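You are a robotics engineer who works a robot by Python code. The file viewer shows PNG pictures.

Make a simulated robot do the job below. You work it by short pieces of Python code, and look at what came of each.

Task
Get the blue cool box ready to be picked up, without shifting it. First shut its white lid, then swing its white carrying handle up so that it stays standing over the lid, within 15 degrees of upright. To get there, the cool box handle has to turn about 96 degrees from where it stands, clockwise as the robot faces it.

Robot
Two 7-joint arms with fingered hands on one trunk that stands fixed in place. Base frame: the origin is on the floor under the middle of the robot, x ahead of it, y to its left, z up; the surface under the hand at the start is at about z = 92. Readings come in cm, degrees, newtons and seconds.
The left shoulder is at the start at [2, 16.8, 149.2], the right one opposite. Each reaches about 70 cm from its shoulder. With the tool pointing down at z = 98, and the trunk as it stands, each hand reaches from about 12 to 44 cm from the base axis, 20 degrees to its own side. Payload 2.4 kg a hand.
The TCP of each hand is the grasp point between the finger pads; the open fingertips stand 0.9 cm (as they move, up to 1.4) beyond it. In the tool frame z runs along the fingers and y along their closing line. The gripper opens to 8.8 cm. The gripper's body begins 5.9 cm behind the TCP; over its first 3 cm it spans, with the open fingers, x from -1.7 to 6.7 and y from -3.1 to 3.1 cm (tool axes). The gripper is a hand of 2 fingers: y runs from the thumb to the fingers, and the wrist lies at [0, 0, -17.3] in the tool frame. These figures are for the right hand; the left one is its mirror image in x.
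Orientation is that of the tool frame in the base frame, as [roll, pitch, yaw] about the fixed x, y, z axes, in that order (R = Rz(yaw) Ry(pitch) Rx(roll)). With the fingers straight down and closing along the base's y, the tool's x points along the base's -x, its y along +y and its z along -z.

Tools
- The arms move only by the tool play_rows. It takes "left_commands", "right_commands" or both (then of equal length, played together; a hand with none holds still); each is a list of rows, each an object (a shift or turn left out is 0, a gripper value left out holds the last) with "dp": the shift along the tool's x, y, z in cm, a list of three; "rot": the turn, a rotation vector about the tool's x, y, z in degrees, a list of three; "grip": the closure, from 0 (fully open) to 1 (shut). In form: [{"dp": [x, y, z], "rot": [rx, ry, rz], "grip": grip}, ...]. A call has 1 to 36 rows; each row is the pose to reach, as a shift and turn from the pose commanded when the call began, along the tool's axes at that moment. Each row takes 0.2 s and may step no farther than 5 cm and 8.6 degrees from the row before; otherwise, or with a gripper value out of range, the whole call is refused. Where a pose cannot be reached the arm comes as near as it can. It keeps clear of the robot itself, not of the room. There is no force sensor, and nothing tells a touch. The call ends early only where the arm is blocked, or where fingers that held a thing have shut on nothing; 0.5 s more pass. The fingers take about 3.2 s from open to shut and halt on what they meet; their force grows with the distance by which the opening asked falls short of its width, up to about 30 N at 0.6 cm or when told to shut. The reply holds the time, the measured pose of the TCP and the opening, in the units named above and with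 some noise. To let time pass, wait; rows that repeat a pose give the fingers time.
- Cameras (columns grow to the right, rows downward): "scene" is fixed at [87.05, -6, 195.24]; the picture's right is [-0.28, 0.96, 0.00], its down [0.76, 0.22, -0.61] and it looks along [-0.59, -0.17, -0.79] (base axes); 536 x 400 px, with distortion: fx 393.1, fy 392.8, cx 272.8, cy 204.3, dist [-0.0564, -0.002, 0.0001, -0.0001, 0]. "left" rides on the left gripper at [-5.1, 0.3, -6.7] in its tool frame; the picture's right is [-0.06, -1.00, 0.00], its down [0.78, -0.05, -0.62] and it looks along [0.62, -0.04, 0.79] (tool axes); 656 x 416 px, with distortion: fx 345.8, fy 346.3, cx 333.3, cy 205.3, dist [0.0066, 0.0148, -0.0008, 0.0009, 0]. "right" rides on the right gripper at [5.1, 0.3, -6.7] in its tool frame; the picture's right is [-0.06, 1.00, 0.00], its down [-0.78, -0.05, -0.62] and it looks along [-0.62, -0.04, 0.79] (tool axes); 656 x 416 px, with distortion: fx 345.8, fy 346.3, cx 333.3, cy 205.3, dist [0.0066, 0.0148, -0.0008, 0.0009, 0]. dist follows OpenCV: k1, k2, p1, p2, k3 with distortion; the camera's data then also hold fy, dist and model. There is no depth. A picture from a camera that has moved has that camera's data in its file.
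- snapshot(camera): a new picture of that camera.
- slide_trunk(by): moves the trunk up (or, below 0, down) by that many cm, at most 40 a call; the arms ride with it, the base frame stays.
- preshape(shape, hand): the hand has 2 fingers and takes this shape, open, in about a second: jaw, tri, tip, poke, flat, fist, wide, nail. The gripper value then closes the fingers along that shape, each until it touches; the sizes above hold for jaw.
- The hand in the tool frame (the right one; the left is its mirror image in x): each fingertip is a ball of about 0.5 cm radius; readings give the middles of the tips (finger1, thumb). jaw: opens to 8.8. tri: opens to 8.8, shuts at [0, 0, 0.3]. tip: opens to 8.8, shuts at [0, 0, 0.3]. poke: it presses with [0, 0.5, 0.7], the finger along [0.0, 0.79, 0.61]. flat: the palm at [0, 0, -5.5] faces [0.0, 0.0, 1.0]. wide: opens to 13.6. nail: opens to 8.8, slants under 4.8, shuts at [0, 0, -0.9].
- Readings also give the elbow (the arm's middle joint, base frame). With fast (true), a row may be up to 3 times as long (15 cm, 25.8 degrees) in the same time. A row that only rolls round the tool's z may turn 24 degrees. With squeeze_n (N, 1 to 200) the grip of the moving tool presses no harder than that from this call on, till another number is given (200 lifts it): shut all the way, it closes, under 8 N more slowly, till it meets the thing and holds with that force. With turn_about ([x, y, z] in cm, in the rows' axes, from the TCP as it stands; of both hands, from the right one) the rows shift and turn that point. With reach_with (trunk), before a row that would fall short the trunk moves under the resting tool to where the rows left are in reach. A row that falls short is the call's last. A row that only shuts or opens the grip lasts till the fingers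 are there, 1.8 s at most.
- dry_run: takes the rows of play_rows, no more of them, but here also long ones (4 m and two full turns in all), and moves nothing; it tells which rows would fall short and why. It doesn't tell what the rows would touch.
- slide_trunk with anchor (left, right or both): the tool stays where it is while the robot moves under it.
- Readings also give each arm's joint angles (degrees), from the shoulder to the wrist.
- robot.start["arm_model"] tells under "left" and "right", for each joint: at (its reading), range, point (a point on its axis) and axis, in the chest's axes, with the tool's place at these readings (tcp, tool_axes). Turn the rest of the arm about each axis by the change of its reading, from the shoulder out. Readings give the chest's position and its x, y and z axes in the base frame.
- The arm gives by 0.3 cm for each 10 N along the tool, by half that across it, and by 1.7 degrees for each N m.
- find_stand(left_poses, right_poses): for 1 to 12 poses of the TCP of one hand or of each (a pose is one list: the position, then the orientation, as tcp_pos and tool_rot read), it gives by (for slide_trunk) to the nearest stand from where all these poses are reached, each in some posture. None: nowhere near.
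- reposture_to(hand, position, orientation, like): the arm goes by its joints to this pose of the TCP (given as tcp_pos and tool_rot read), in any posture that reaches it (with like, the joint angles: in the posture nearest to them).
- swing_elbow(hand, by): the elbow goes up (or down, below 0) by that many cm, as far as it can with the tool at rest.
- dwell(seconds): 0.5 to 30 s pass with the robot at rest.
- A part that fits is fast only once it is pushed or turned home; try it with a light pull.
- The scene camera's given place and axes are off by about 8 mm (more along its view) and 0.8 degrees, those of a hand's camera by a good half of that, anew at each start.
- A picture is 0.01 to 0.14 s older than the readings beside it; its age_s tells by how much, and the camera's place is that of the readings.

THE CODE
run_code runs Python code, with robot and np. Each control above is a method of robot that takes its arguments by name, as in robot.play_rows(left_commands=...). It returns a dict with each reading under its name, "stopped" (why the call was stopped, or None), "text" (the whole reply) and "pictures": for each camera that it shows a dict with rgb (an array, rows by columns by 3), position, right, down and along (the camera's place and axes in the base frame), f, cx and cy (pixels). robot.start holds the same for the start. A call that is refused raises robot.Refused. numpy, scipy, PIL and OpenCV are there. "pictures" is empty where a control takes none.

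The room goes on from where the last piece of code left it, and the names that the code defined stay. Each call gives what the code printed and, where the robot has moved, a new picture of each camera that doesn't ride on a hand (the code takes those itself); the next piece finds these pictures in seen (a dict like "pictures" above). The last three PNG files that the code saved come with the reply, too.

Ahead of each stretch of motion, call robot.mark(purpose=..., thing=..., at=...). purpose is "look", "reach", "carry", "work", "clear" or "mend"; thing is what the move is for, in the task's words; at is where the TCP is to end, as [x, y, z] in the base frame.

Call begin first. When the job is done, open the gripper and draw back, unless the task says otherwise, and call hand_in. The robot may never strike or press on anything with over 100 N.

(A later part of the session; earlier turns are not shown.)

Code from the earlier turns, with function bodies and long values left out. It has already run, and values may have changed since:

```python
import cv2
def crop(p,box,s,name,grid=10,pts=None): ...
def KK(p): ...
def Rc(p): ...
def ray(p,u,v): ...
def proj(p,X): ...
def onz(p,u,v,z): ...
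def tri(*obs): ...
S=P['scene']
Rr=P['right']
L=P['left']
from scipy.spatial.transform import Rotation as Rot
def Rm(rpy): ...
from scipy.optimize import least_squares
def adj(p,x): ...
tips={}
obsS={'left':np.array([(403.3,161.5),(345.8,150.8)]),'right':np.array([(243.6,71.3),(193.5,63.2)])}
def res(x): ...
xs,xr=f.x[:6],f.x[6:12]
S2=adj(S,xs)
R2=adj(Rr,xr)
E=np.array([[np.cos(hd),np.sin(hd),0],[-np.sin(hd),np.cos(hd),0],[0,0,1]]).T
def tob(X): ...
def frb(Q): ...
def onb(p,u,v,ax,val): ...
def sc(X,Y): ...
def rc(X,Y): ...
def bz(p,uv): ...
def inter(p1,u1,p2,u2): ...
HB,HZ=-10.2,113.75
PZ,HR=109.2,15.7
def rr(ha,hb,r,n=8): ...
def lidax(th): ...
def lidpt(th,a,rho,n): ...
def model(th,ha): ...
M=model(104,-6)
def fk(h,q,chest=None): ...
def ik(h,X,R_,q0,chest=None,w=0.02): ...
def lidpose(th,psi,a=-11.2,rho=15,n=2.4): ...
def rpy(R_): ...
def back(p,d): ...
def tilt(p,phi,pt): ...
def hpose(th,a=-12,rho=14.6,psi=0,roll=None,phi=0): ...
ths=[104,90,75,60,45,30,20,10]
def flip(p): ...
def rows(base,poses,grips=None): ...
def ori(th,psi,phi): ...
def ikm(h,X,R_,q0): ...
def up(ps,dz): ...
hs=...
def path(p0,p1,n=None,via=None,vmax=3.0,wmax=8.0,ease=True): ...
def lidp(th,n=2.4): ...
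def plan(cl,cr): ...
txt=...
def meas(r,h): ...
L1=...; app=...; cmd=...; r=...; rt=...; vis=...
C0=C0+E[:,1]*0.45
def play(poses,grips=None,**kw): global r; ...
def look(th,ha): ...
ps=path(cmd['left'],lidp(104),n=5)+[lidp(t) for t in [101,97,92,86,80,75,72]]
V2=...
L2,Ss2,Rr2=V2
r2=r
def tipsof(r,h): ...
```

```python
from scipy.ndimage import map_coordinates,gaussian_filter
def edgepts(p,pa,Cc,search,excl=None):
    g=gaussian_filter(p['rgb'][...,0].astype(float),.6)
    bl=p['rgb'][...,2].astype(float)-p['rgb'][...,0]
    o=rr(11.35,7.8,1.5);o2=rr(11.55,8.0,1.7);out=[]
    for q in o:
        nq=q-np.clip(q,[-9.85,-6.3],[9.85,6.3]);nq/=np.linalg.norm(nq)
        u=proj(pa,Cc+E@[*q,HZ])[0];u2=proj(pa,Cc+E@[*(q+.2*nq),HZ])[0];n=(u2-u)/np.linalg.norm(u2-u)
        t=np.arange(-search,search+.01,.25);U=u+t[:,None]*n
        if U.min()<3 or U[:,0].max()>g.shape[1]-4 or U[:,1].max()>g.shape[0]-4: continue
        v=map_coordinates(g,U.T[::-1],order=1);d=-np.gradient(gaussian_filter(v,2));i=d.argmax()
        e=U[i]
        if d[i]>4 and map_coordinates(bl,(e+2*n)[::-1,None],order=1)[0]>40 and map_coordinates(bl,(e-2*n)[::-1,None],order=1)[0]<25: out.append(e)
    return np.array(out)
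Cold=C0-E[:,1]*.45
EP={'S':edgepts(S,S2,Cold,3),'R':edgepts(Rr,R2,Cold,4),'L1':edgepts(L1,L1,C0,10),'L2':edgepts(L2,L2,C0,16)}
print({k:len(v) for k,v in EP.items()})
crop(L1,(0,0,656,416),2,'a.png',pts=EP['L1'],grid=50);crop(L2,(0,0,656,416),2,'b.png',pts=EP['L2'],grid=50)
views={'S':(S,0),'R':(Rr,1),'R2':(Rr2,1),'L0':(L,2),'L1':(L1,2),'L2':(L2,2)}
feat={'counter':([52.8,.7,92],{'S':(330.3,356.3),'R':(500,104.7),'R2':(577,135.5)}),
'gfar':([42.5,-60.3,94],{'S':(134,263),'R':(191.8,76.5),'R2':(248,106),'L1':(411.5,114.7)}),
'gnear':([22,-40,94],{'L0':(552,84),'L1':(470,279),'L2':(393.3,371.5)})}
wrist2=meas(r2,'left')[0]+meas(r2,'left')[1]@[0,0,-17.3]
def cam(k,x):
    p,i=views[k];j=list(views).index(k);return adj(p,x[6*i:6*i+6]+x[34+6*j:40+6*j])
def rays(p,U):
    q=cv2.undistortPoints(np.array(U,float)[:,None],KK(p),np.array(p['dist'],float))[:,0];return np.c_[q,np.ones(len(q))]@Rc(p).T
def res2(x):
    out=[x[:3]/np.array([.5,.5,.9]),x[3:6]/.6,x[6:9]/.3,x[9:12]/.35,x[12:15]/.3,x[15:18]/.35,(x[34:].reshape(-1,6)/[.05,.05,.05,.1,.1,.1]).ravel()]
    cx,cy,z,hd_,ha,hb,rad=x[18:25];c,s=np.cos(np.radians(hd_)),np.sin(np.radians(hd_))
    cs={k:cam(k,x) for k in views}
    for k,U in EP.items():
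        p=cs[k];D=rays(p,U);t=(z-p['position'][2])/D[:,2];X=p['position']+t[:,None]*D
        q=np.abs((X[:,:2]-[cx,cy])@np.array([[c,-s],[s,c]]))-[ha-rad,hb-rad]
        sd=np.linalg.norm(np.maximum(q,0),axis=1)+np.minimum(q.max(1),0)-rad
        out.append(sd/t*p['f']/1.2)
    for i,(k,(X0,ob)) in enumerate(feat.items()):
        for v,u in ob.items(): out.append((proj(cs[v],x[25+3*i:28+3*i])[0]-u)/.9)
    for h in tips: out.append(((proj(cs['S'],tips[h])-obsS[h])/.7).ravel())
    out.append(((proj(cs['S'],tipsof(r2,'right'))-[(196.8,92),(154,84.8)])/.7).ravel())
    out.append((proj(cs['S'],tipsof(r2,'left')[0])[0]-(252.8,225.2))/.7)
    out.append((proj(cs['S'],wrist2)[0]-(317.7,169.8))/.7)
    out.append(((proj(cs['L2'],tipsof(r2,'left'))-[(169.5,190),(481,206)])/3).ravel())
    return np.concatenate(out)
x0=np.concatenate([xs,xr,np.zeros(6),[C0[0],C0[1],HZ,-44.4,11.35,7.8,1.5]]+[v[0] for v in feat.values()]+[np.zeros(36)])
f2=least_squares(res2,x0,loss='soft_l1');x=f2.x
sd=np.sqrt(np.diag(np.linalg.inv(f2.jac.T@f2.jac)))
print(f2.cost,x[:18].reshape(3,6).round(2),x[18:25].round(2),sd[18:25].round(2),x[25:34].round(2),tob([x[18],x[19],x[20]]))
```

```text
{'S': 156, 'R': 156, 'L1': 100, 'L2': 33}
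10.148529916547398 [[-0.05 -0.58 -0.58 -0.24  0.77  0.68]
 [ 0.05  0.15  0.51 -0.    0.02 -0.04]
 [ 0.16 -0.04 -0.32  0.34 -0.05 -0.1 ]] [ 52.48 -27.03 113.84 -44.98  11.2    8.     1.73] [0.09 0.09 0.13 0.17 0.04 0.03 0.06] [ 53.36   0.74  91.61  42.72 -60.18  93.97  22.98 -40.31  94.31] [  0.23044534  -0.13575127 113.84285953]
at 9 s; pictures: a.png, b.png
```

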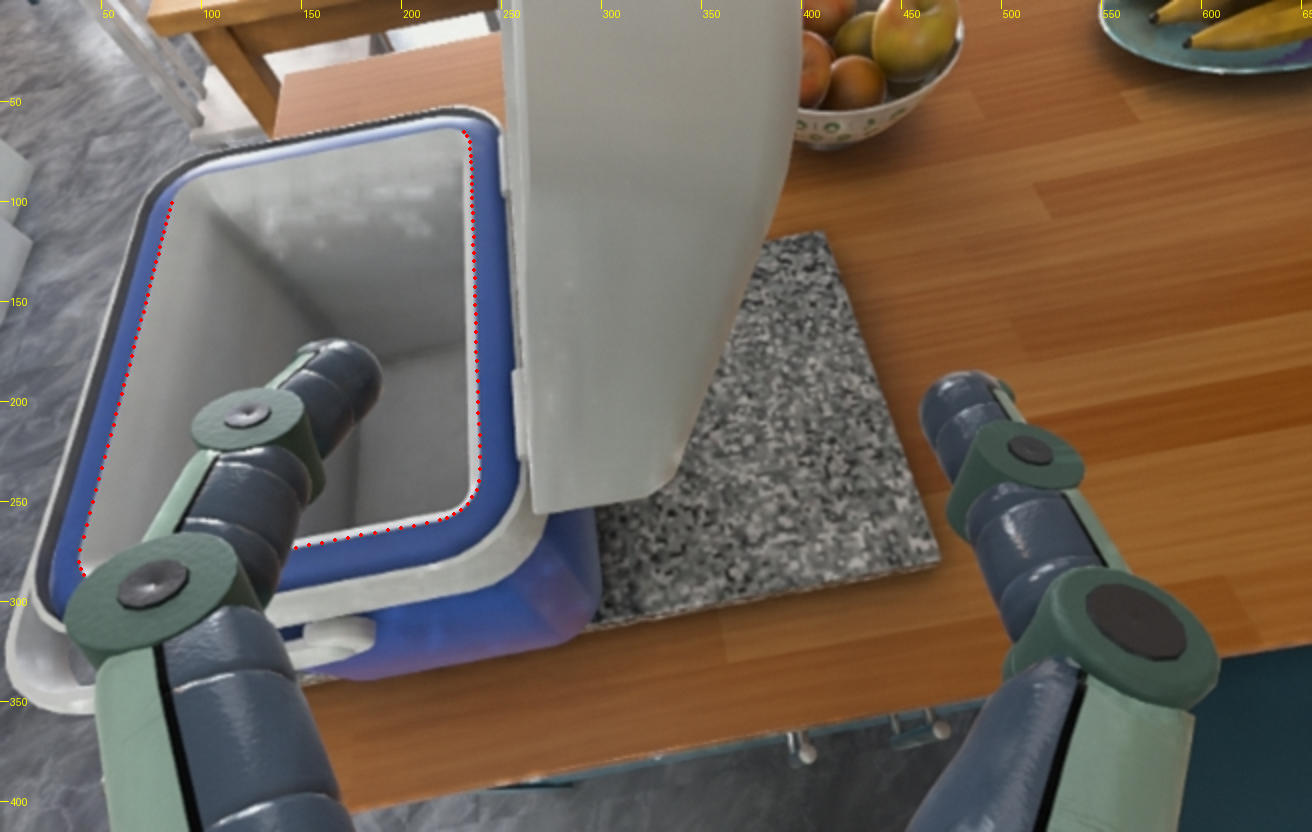

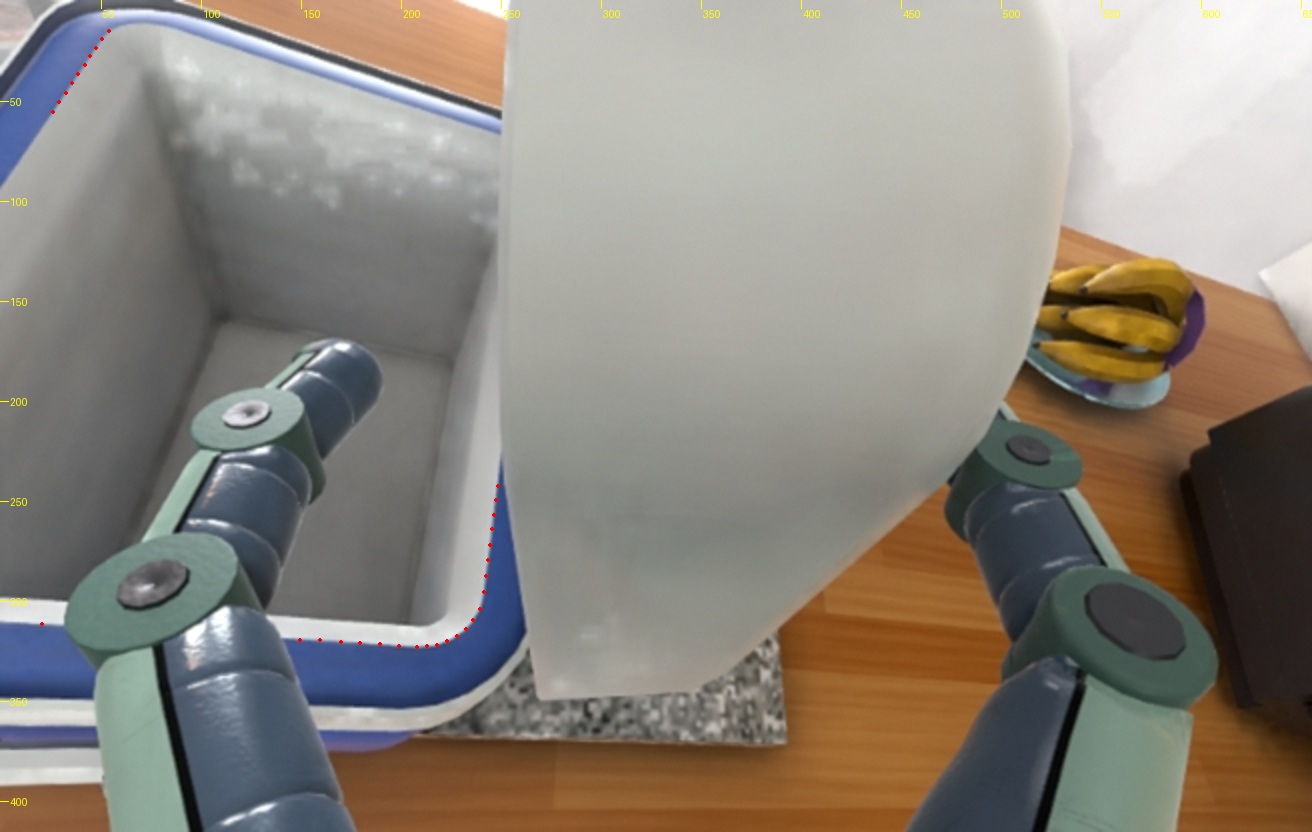

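```python
xs,xr,xl=x[:6]+x[34:40],x[6:12],x[12:18]
S2=adj(S,xs);C0=np.array([x[18],x[19],0]);hd=np.radians(x[21])
E=np.array([[np.cos(hd),np.sin(hd),0],[-np.sin(hd),np.cos(hd),0],[0,0,1]]).T
def look(th,ha):
    l=robot.snapshot(camera='left')['pictures']['left'];s=robot.snapshot(camera='scene')['pictures']['scene'];rr_=robot.snapshot(camera='right')['pictures']['right']
    l,s,rr_=adj(l,xl),adj(s,xs),adj(rr_,xr)
    M=model(th,ha)
    crop(l,(0,0,656,416),2,'a.png',pts=proj(l,vis(l,M)),grid=50)
    crop(s,(135,175,385,400),5,'b.png',pts=proj(s,M))
    crop(rr_,(300,30,656,330),4,'c.png',pts=proj(rr_,M),grid=20)
    return l,s,rr_
def lidp(th,n=2.4):
    psi=np.interp(th,[10,75,104],[12,22,22]);phi=np.interp(th,[10,60,104],[15,1,-12])
    return frb(lidpt(th,np.interp(th,[13,72],[-10.7,-11.2]),14.8,n)),ori(th,psi,phi)
robot.mark(purpose='work',thing='white lid of the cool box',at=[float(v) for v in lidp(13)[0]])
ps=[lidp(t) for t in [69,64,58,52,46,40,34,28,23,18,15,13]]
if play(ps): V3=look(13,-6);r3=r
```

```text
stopped None
t: 11.9
left_tcp_pos: [47.58, -16.8, 119.35]
left_tool_rot: [-106.8, 12.8, -147.7]
left_opening: 7.15
left_shape: jaw
left_fingertips: [[-0.07, 4.1, 0.28], [0.0, -4.14, 0.32]]
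left_joint angles: [65.1, 11.5, -76.6, 86.9, -153.2, 27.7, 25.7]
left_elbow: [26.97, 19.54, 123.17]
left joints allow a turn about the tool's z of: [220.0, -150.0]
trunk travel left (down, up): [-57.1, 27.9]
chest position: [0.74, -0.19, 134.24]
chest axes: [[0.9998, 0.0, -0.0181], [0.0, 1.0, 0.0016], [0.0181, -0.0016, 0.9998]]
box tcp [-10.7    3.78 119.35] err [ 0.    0.09 -0.07] 0.24
at 12 s; pictures: scene, a.png, b.png, c.png
```

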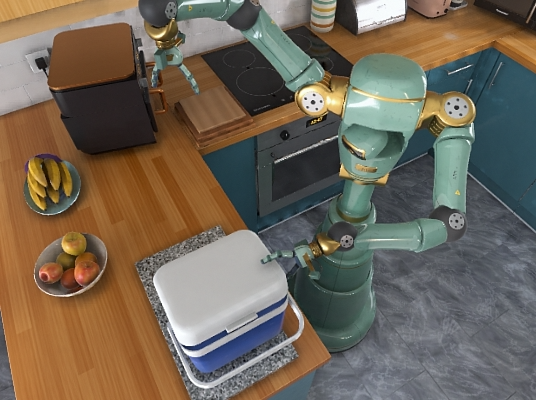

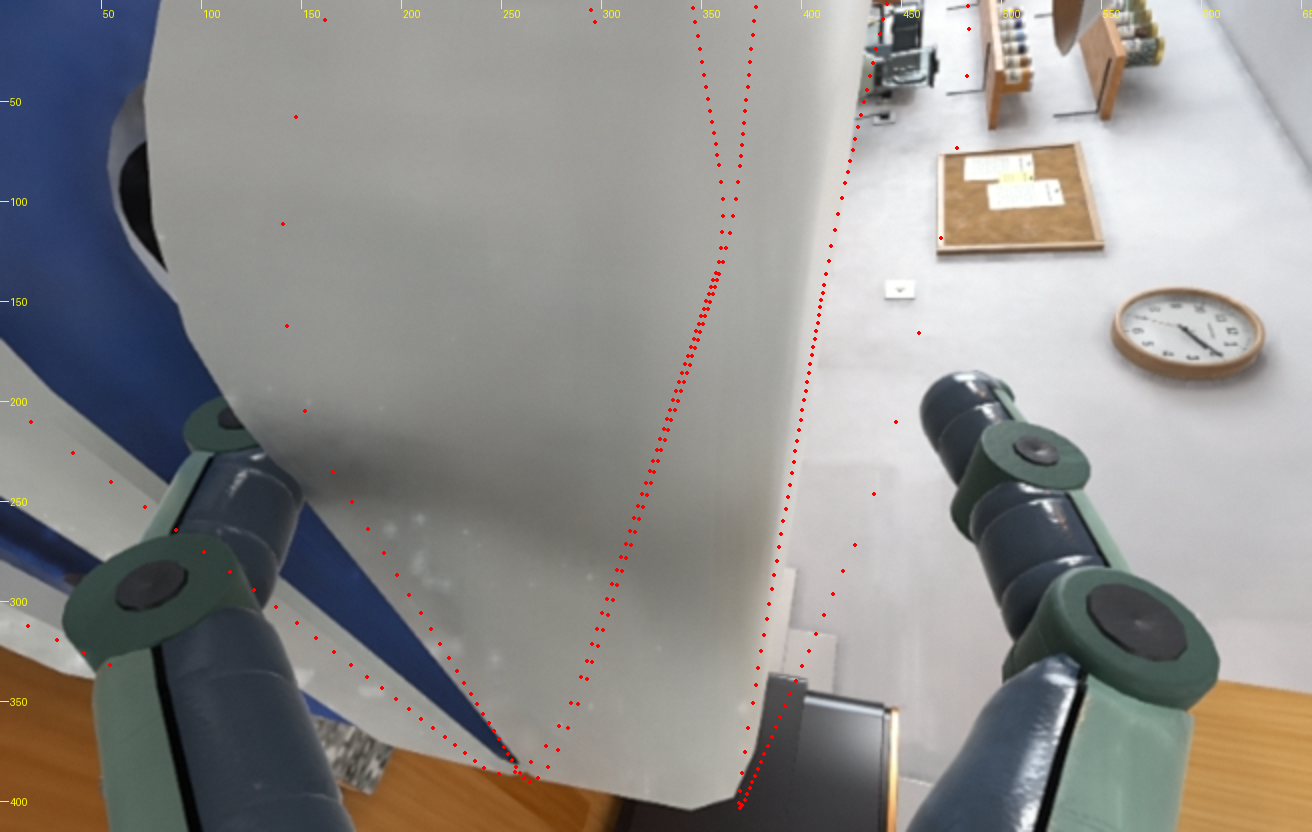

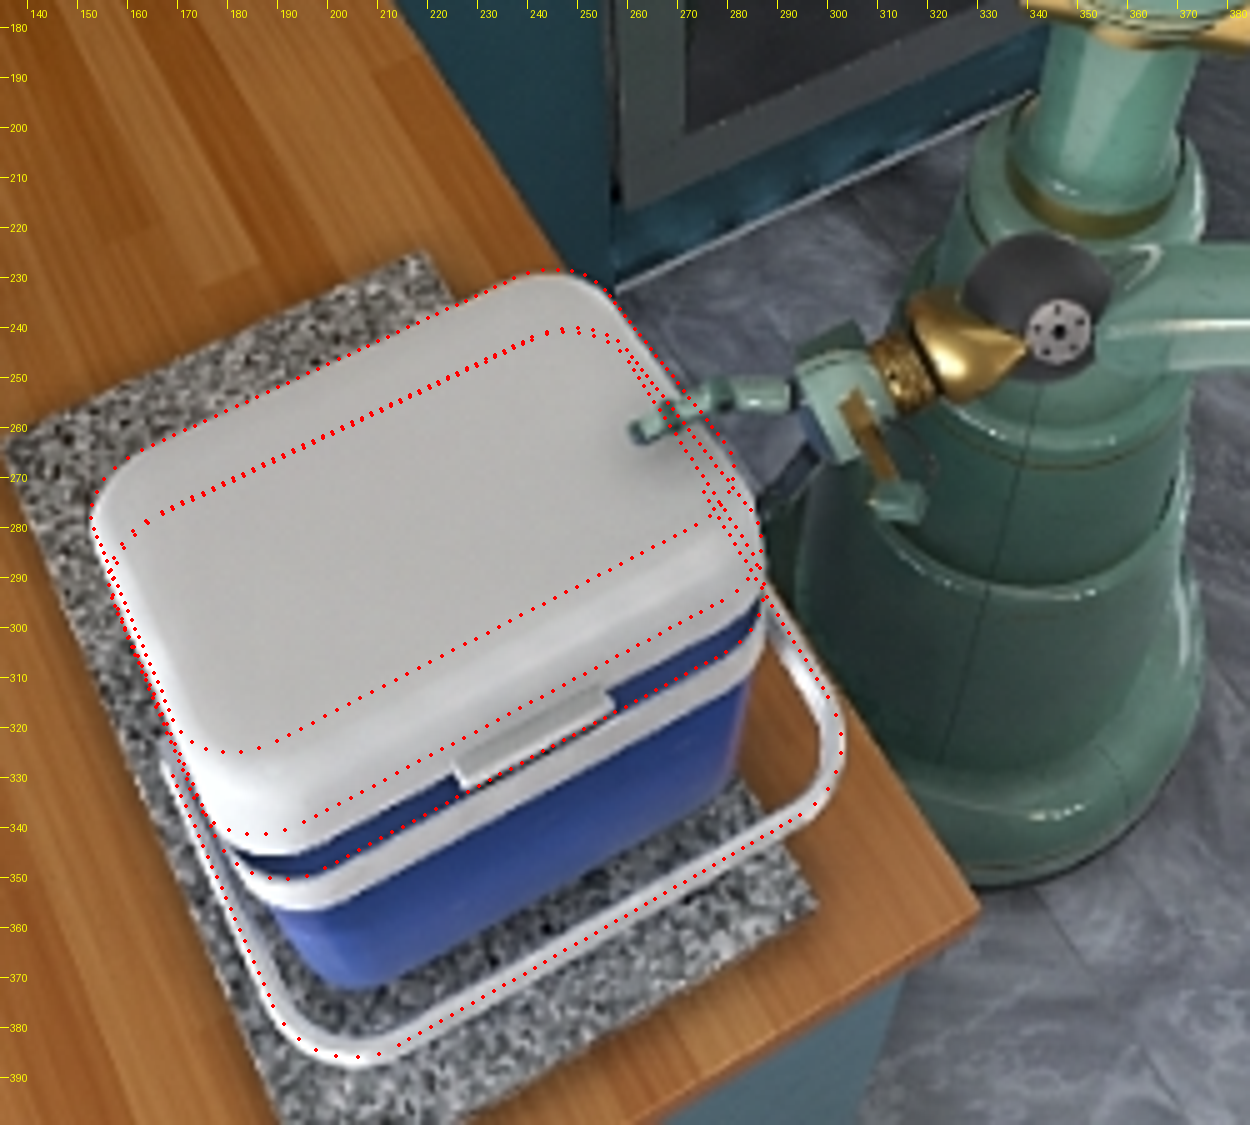

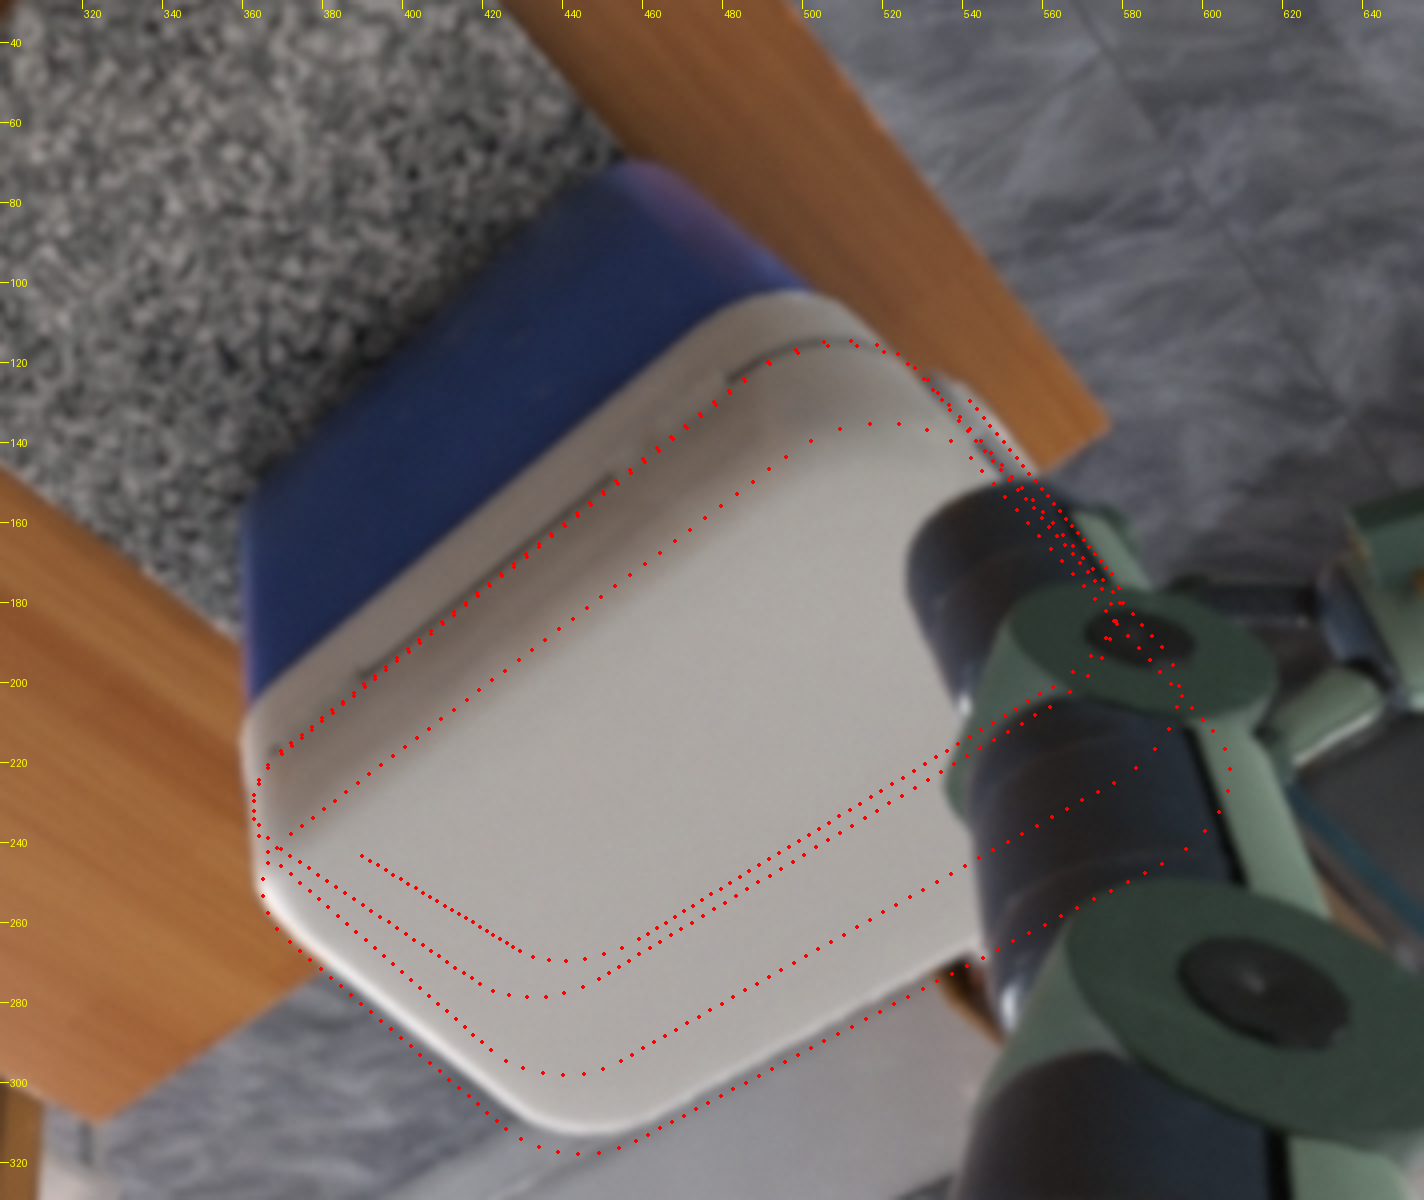

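```python
print(tob(tipsof(r3,'left')))
X,R_=cmd['left']
ps=[(X+E@np.array(d),R_) for d in [(-.3,.05,-.3),(-.9,.1,-.55),(-1.6,.1,-.6),(-2.3,.1,-.65),(-3.2,.3,-.8),(-4.4,.7,-1.0),(-5.4,1.2,-1.3)]]
robot.mark(purpose='clear',thing='white lid of the cool box',at=[float(v) for v in ps[-1][0]])
if play(ps): V4=look(0,-6);r4=r
```

```text
[[-11.38255857   4.90959357 115.45911972]
 [ -9.42117063   2.60803815 123.12462035]]
stopped None
t: 13.7
left_tcp_pos: [44.48, -12.04, 118.2]
left_tool_rot: [-106.9, 12.8, -147.7]
left_opening: 6.99
left_shape: jaw
left_fingertips: [[0.08, 4.07, 0.33], [0.0, -4.14, 0.32]]
left_joint angles: [58.0, 22.1, -72.8, 101.6, -155.6, 31.2, 24.2]
left_elbow: [24.51, 24.77, 120.76]
left joints allow a turn about the tool's z of: [210.0, -160.0]
trunk travel left (down, up): [-57.1, 27.9]
chest position: [0.76, -0.14, 134.13]
chest axes: [[0.9998, 0.0, -0.0176], [0.0, 1.0, 0.0011], [0.0176, -0.0011, 0.9998]]
box tcp [-16.26   4.95 118.2 ] err [-0.16  0.07  0.08] 0.16
at 14 s; pictures: scene, a.png, b.png, c.png
```

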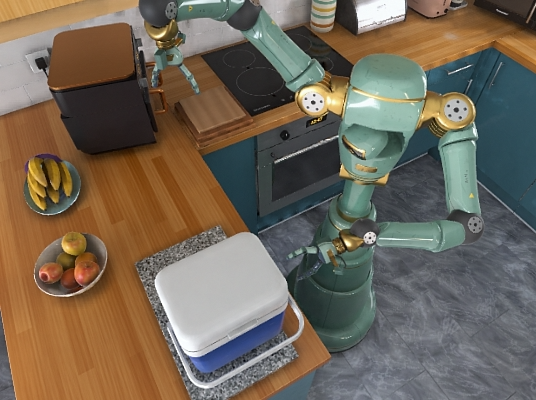

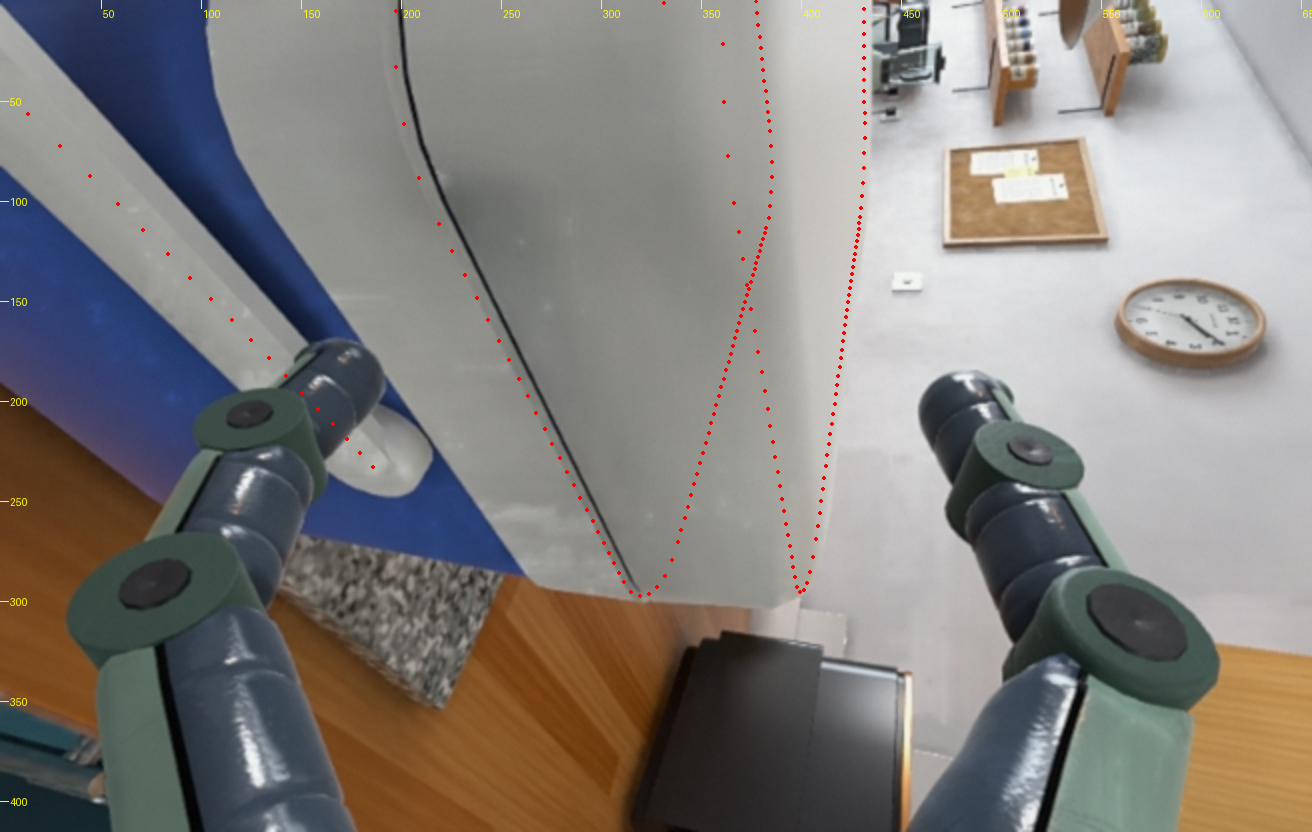

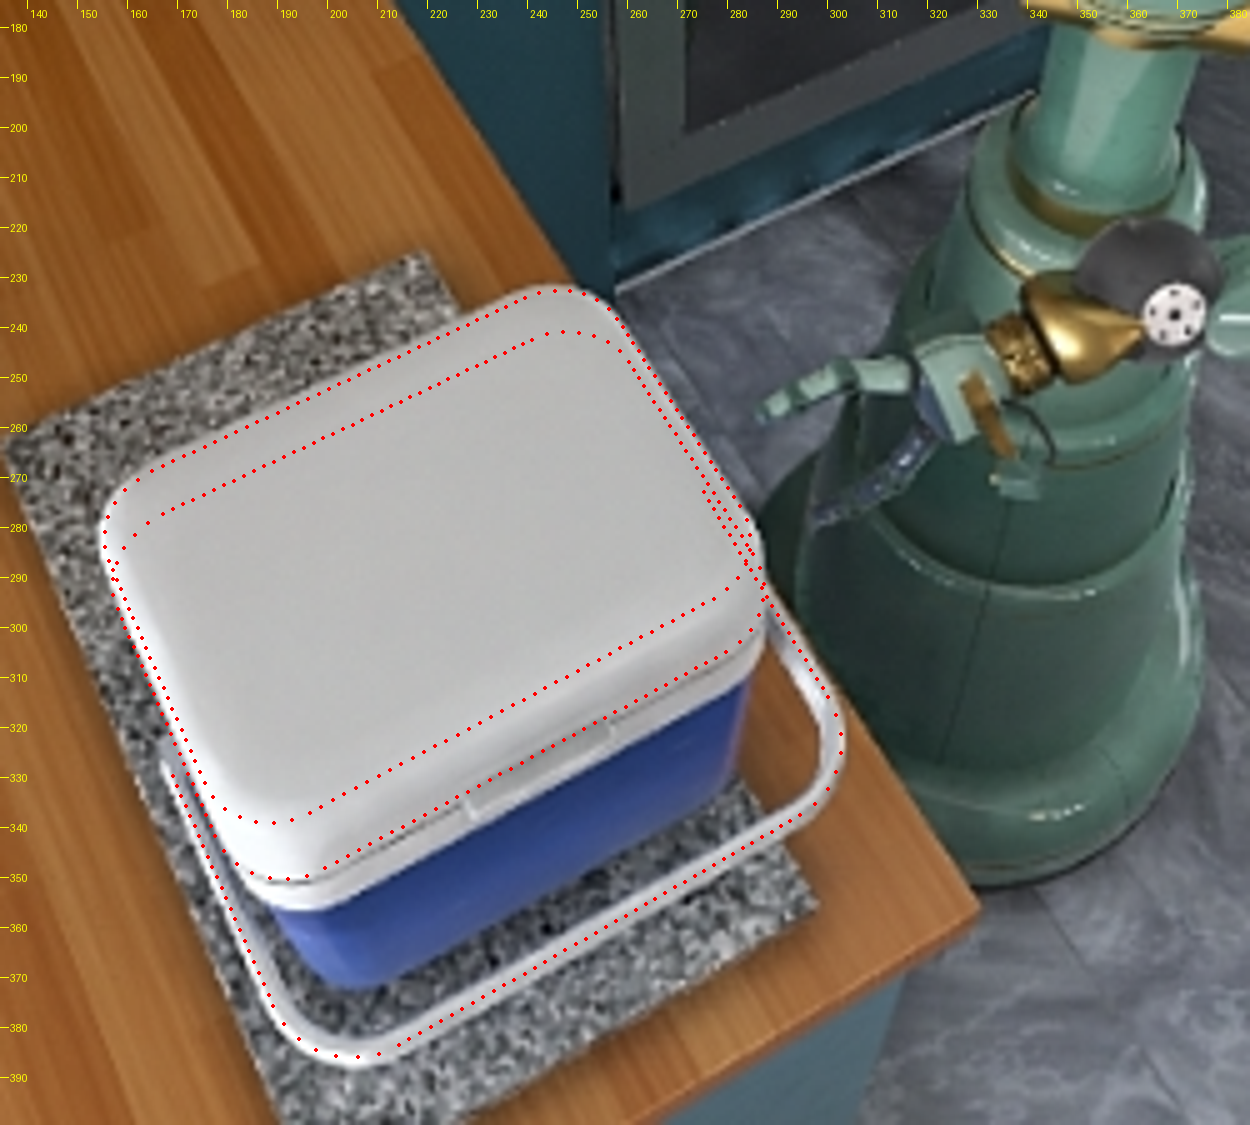

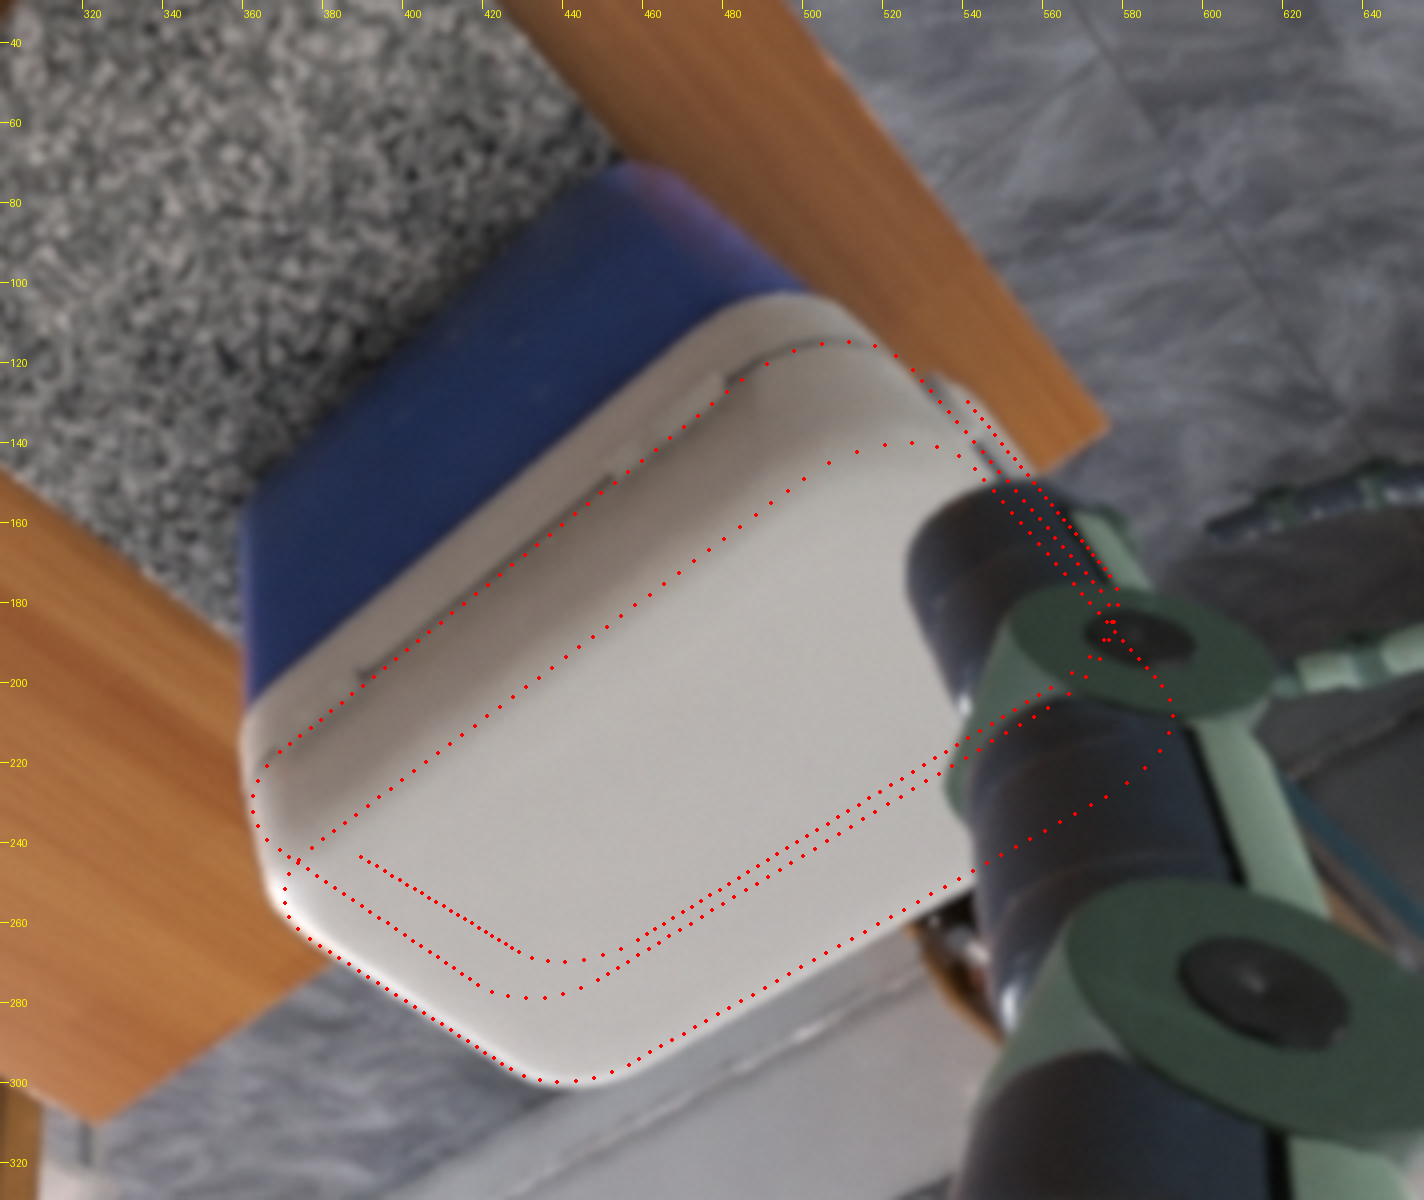

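```python
PB=0.0
def hp(th,a=-11.8,rho=14.5):
    r_,_=lidax(th)
    return frb(np.array([a,PB,PZ])+rho*r_),ori(th,np.interp(th,[-6,90],[5,20]),np.interp(th,[-6,30,70,90],[18,8,0,0]))
pre=back(hp(-6),5.5)
ps=path(cmd['left'],pre,n=8,via=[frb([-19,11,113.5])])
q=np.array(r['left_joint angles'],float)
for X,R_ in up(ps[3::2]+[hp(t) for t in [-6,10,30,50,70,90]]+[back(hp(90),10)],15):
    q,e=ikm('left',X,R_,q);print('  ',X.round(1),q.round(0),round(e,2))
t=robot.dry_run(left_commands=rows(cmd['left'],ps+[hp(t) for t in [-6,10,30,50,70,90,96]]+[back(hp(90),10)]))['text'];print(t)
if t.startswith('every'):
    robot.mark(purpose='reach',thing='white carrying handle of the cool box',at=[float(v) for v in hp(-6)[0]])
    if play(ps,0.55): V5=look(0,-6);r5=r
```

```text
[ 47.3  -7.1 128.6] [  49.   25.  -66.   92. -138.   22.    8.] 0.0
   [ 49.3  -5.2 126.1] [  53.   26.  -72.   84. -127.   13.    7.] 0.0
   [ 51.1  -4.4 124.3] [  60.   26.  -85.   76. -118.    3.   10.] 0.0
   [ 54.3  -8.5 122.7] [  70.   11. -105.   54. -120.  -10.   29.] 0.0
   [ 54.2  -8.6 126.7] [  64.   15.  -86.   64. -134.    2.   13.] 0.0
   [ 53.   -9.8 131.4] [  61.   17.  -73.   75. -137.   12.  -12.] 0.0
   [ 50.7 -12.1 135.3] [  57.   14.  -63.   84. -141.   26.  -33.] 0.0
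   [ 47.6 -15.2 137.8] [  56.    9.  -60.   91. -148.   39.  -47.] 0.0
   [ 44.1 -18.7 138.7] [  69.    6.  -76.   95. -161.   51.  -38.] 0.0
   [ 37.5 -12.  142.1] [  71.   20.  -75.  123. -158.   64.  -31.] 0.0
every row is in reach
left fingertips at the last pose, as now bent (base frame): [[40.5, -9.4, 127.0], [34.8, -15.1, 127.0]]
stopped None
t: 15.7
left_tcp_pos: [51.13, -4.13, 109.32]
left_tool_rot: [-107.6, -5.9, -140.0]
left_opening: 3.91
left_shape: jaw
left_fingertips: [[-0.01, 2.55, 0.27], [0.0, -2.54, 0.3]]
left_joint angles: [59.1, 27.2, -82.5, 79.1, -129.3, 5.1, 19.2]
left_elbow: [23.95, 26.78, 121.2]
left joints allow a turn about the tool's z of: [230.0, -230.0]
trunk travel left (down, up): [-57.1, 27.9]
chest position: [0.7, -0.19, 134.22]
chest axes: [[0.9998, 0.0, -0.0178], [0.0, 1.0, 0.0011], [0.0178, -0.0011, 0.9998]]
box tcp [-17.14  15.25 109.32] err [-0.13  0.19 -0.01] 0.15
at 16 s; pictures: scene, a.png, b.png, c.png
```

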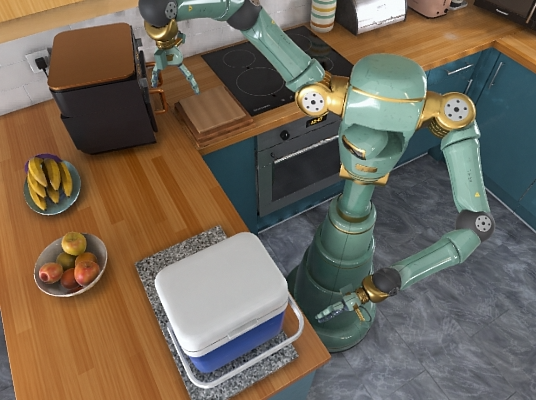

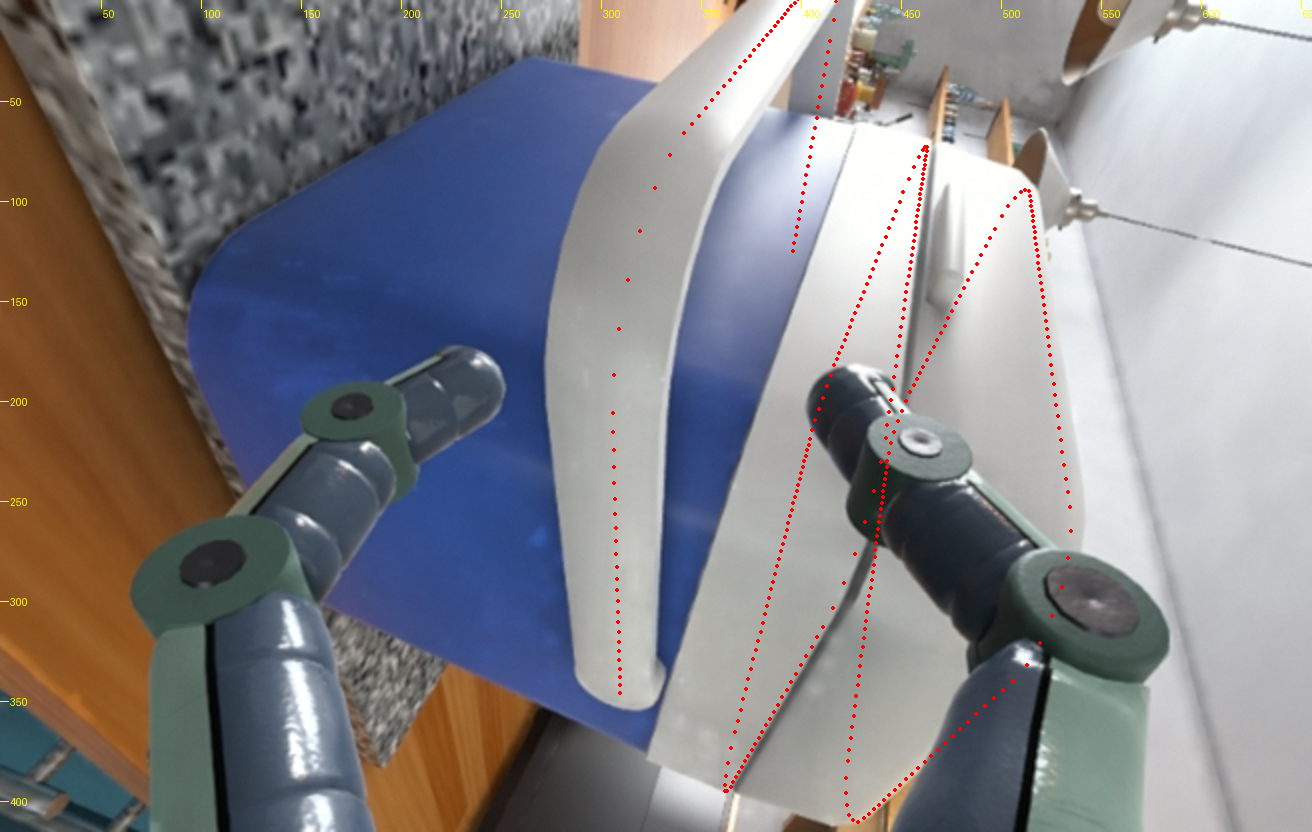

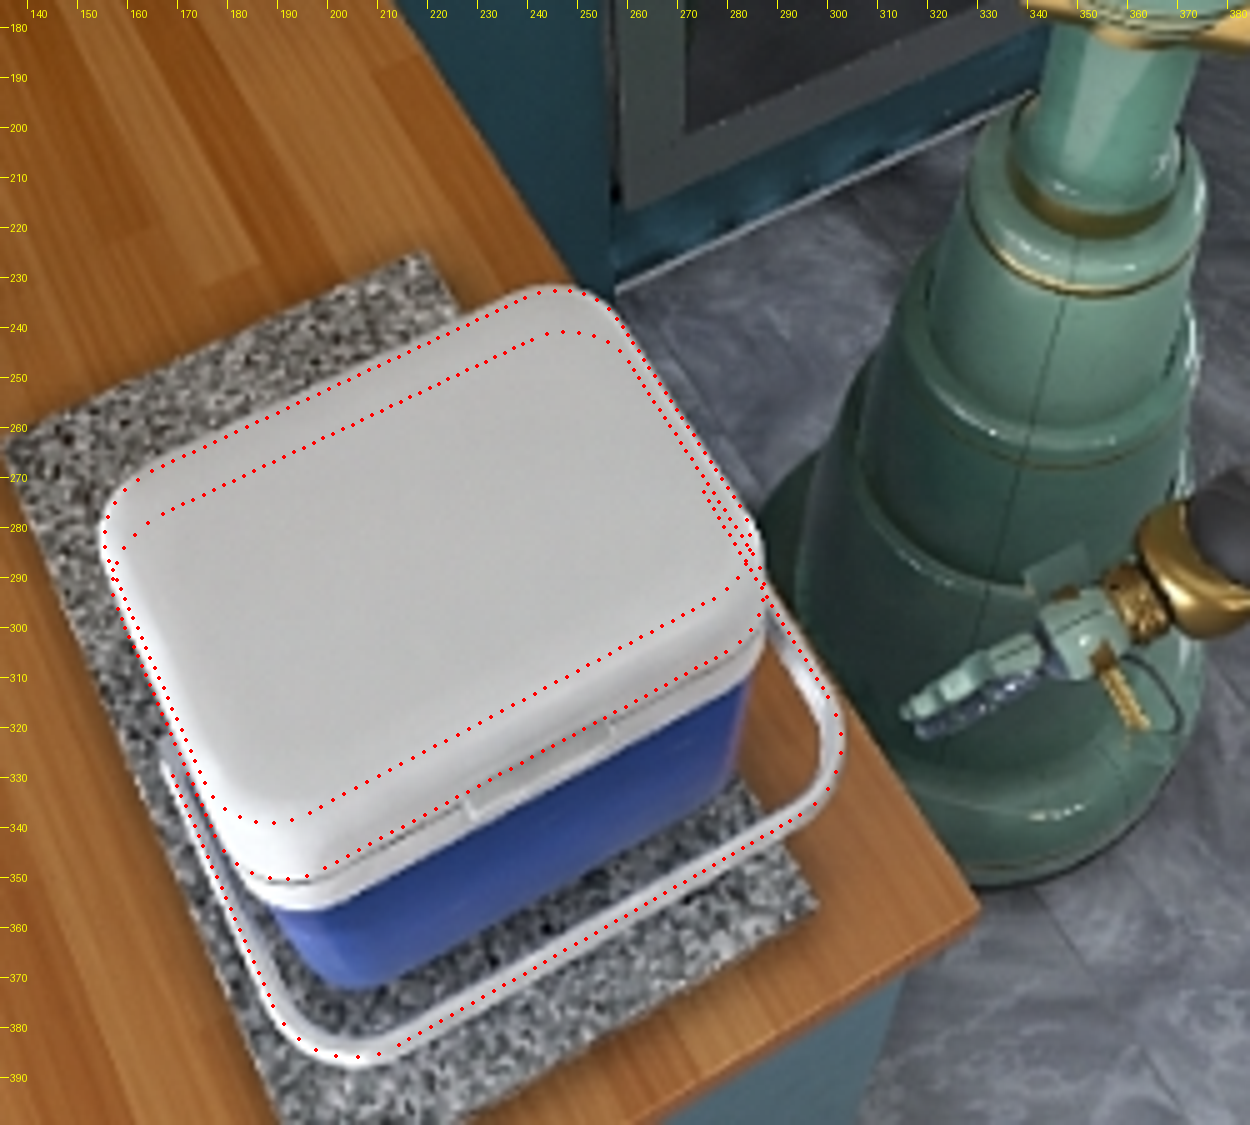

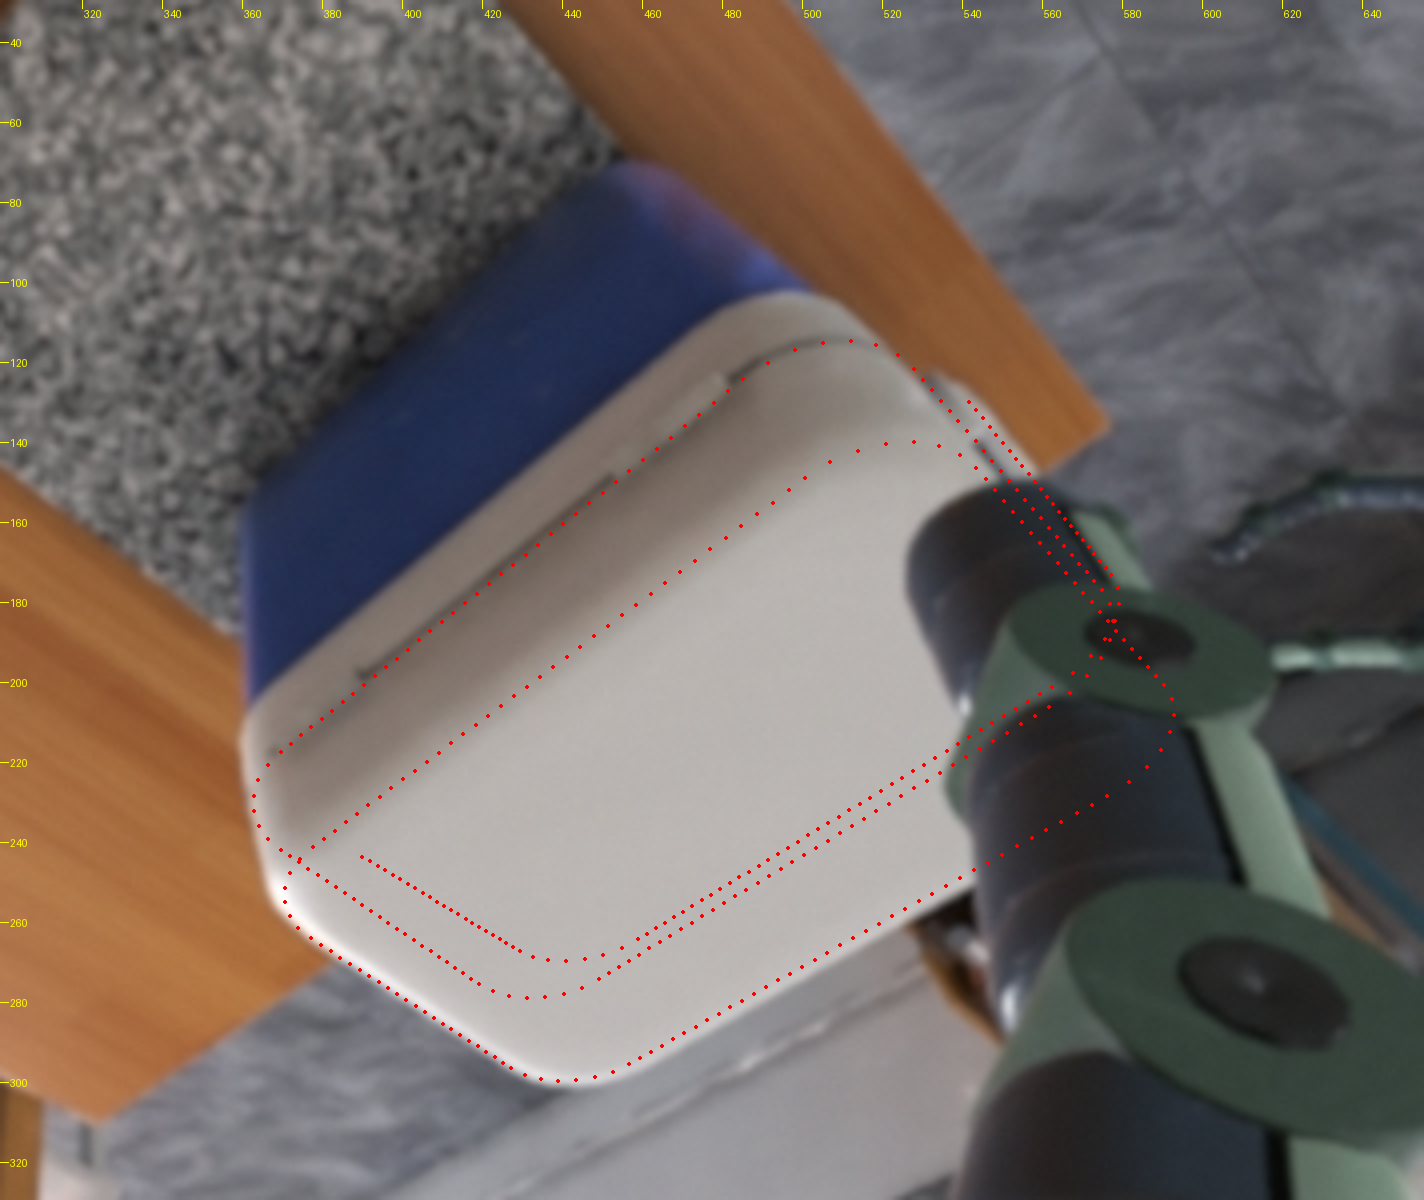

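```python
PZ=109.15
def hp(th,a=-11.7,rho=14.45):
    r_,_=lidax(th)
    return frb(np.array([a,PB,PZ])+rho*r_),ori(th,np.interp(th,[-6,90],[5,20]),np.interp(th,[-6,30,70,90],[18,8,0,0]))
ent=path(cmd['left'],hp(-6),n=5,via=[hp(-6.5,a=-15.5)[0]])
arc=[hp(t) for t in [-5.5,-4,-1,4,10,16,22,28,34,40,46,52,57,60]]
gr=[.55]*5+[.65]+[.73]*(len(arc)-1)
t=robot.dry_run(left_commands=rows(cmd['left'],ent+arc+[hp(t) for t in [66,72,78,84,90,93]]+[back(hp(92),10)]))['text'];print(t)
if t.startswith('every'):
    robot.mark(purpose='work',thing='white carrying handle of the cool box',at=[float(v) for v in arc[-1][0]])
    if play(ent+arc,gr,squeeze_n=4): V6=look(0,58);r6=r
```

```text
every row is in reach
left fingertips at the last pose, as now bent (base frame): [[39.1, -10.9, 127.0], [35.5, -14.4, 126.8]]
stopped None
t: 20.0
left_tcp_pos: [49.36, -13.67, 121.57]
left_tool_rot: [-116.6, 56.6, -163.6]
left_opening: 2.31
left_shape: jaw
left_fingertips: [[-0.01, 1.57, 0.33], [-0.01, -1.63, 0.31]]
left_joint angles: [66.6, 16.5, -74.8, 89.9, -153.2, 27.7, -18.7]
left_elbow: [26.94, 21.92, 123.68]
left joints allow a turn about the tool's z of: [170.0, -170.0]
trunk travel left (down, up): [-57.1, 27.9]
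chest position: [0.67, -0.31, 134.12]
chest axes: [[0.9998, 0.0, -0.018], [0.0, 1.0, 0.0015], [0.018, -0.0015, 0.9998]]
box tcp [-11.65   7.25 121.57] err [ 0.05  0.02 -0.09] 0.12
at 20 s; pictures: scene, a.png, b.png, c.png
```

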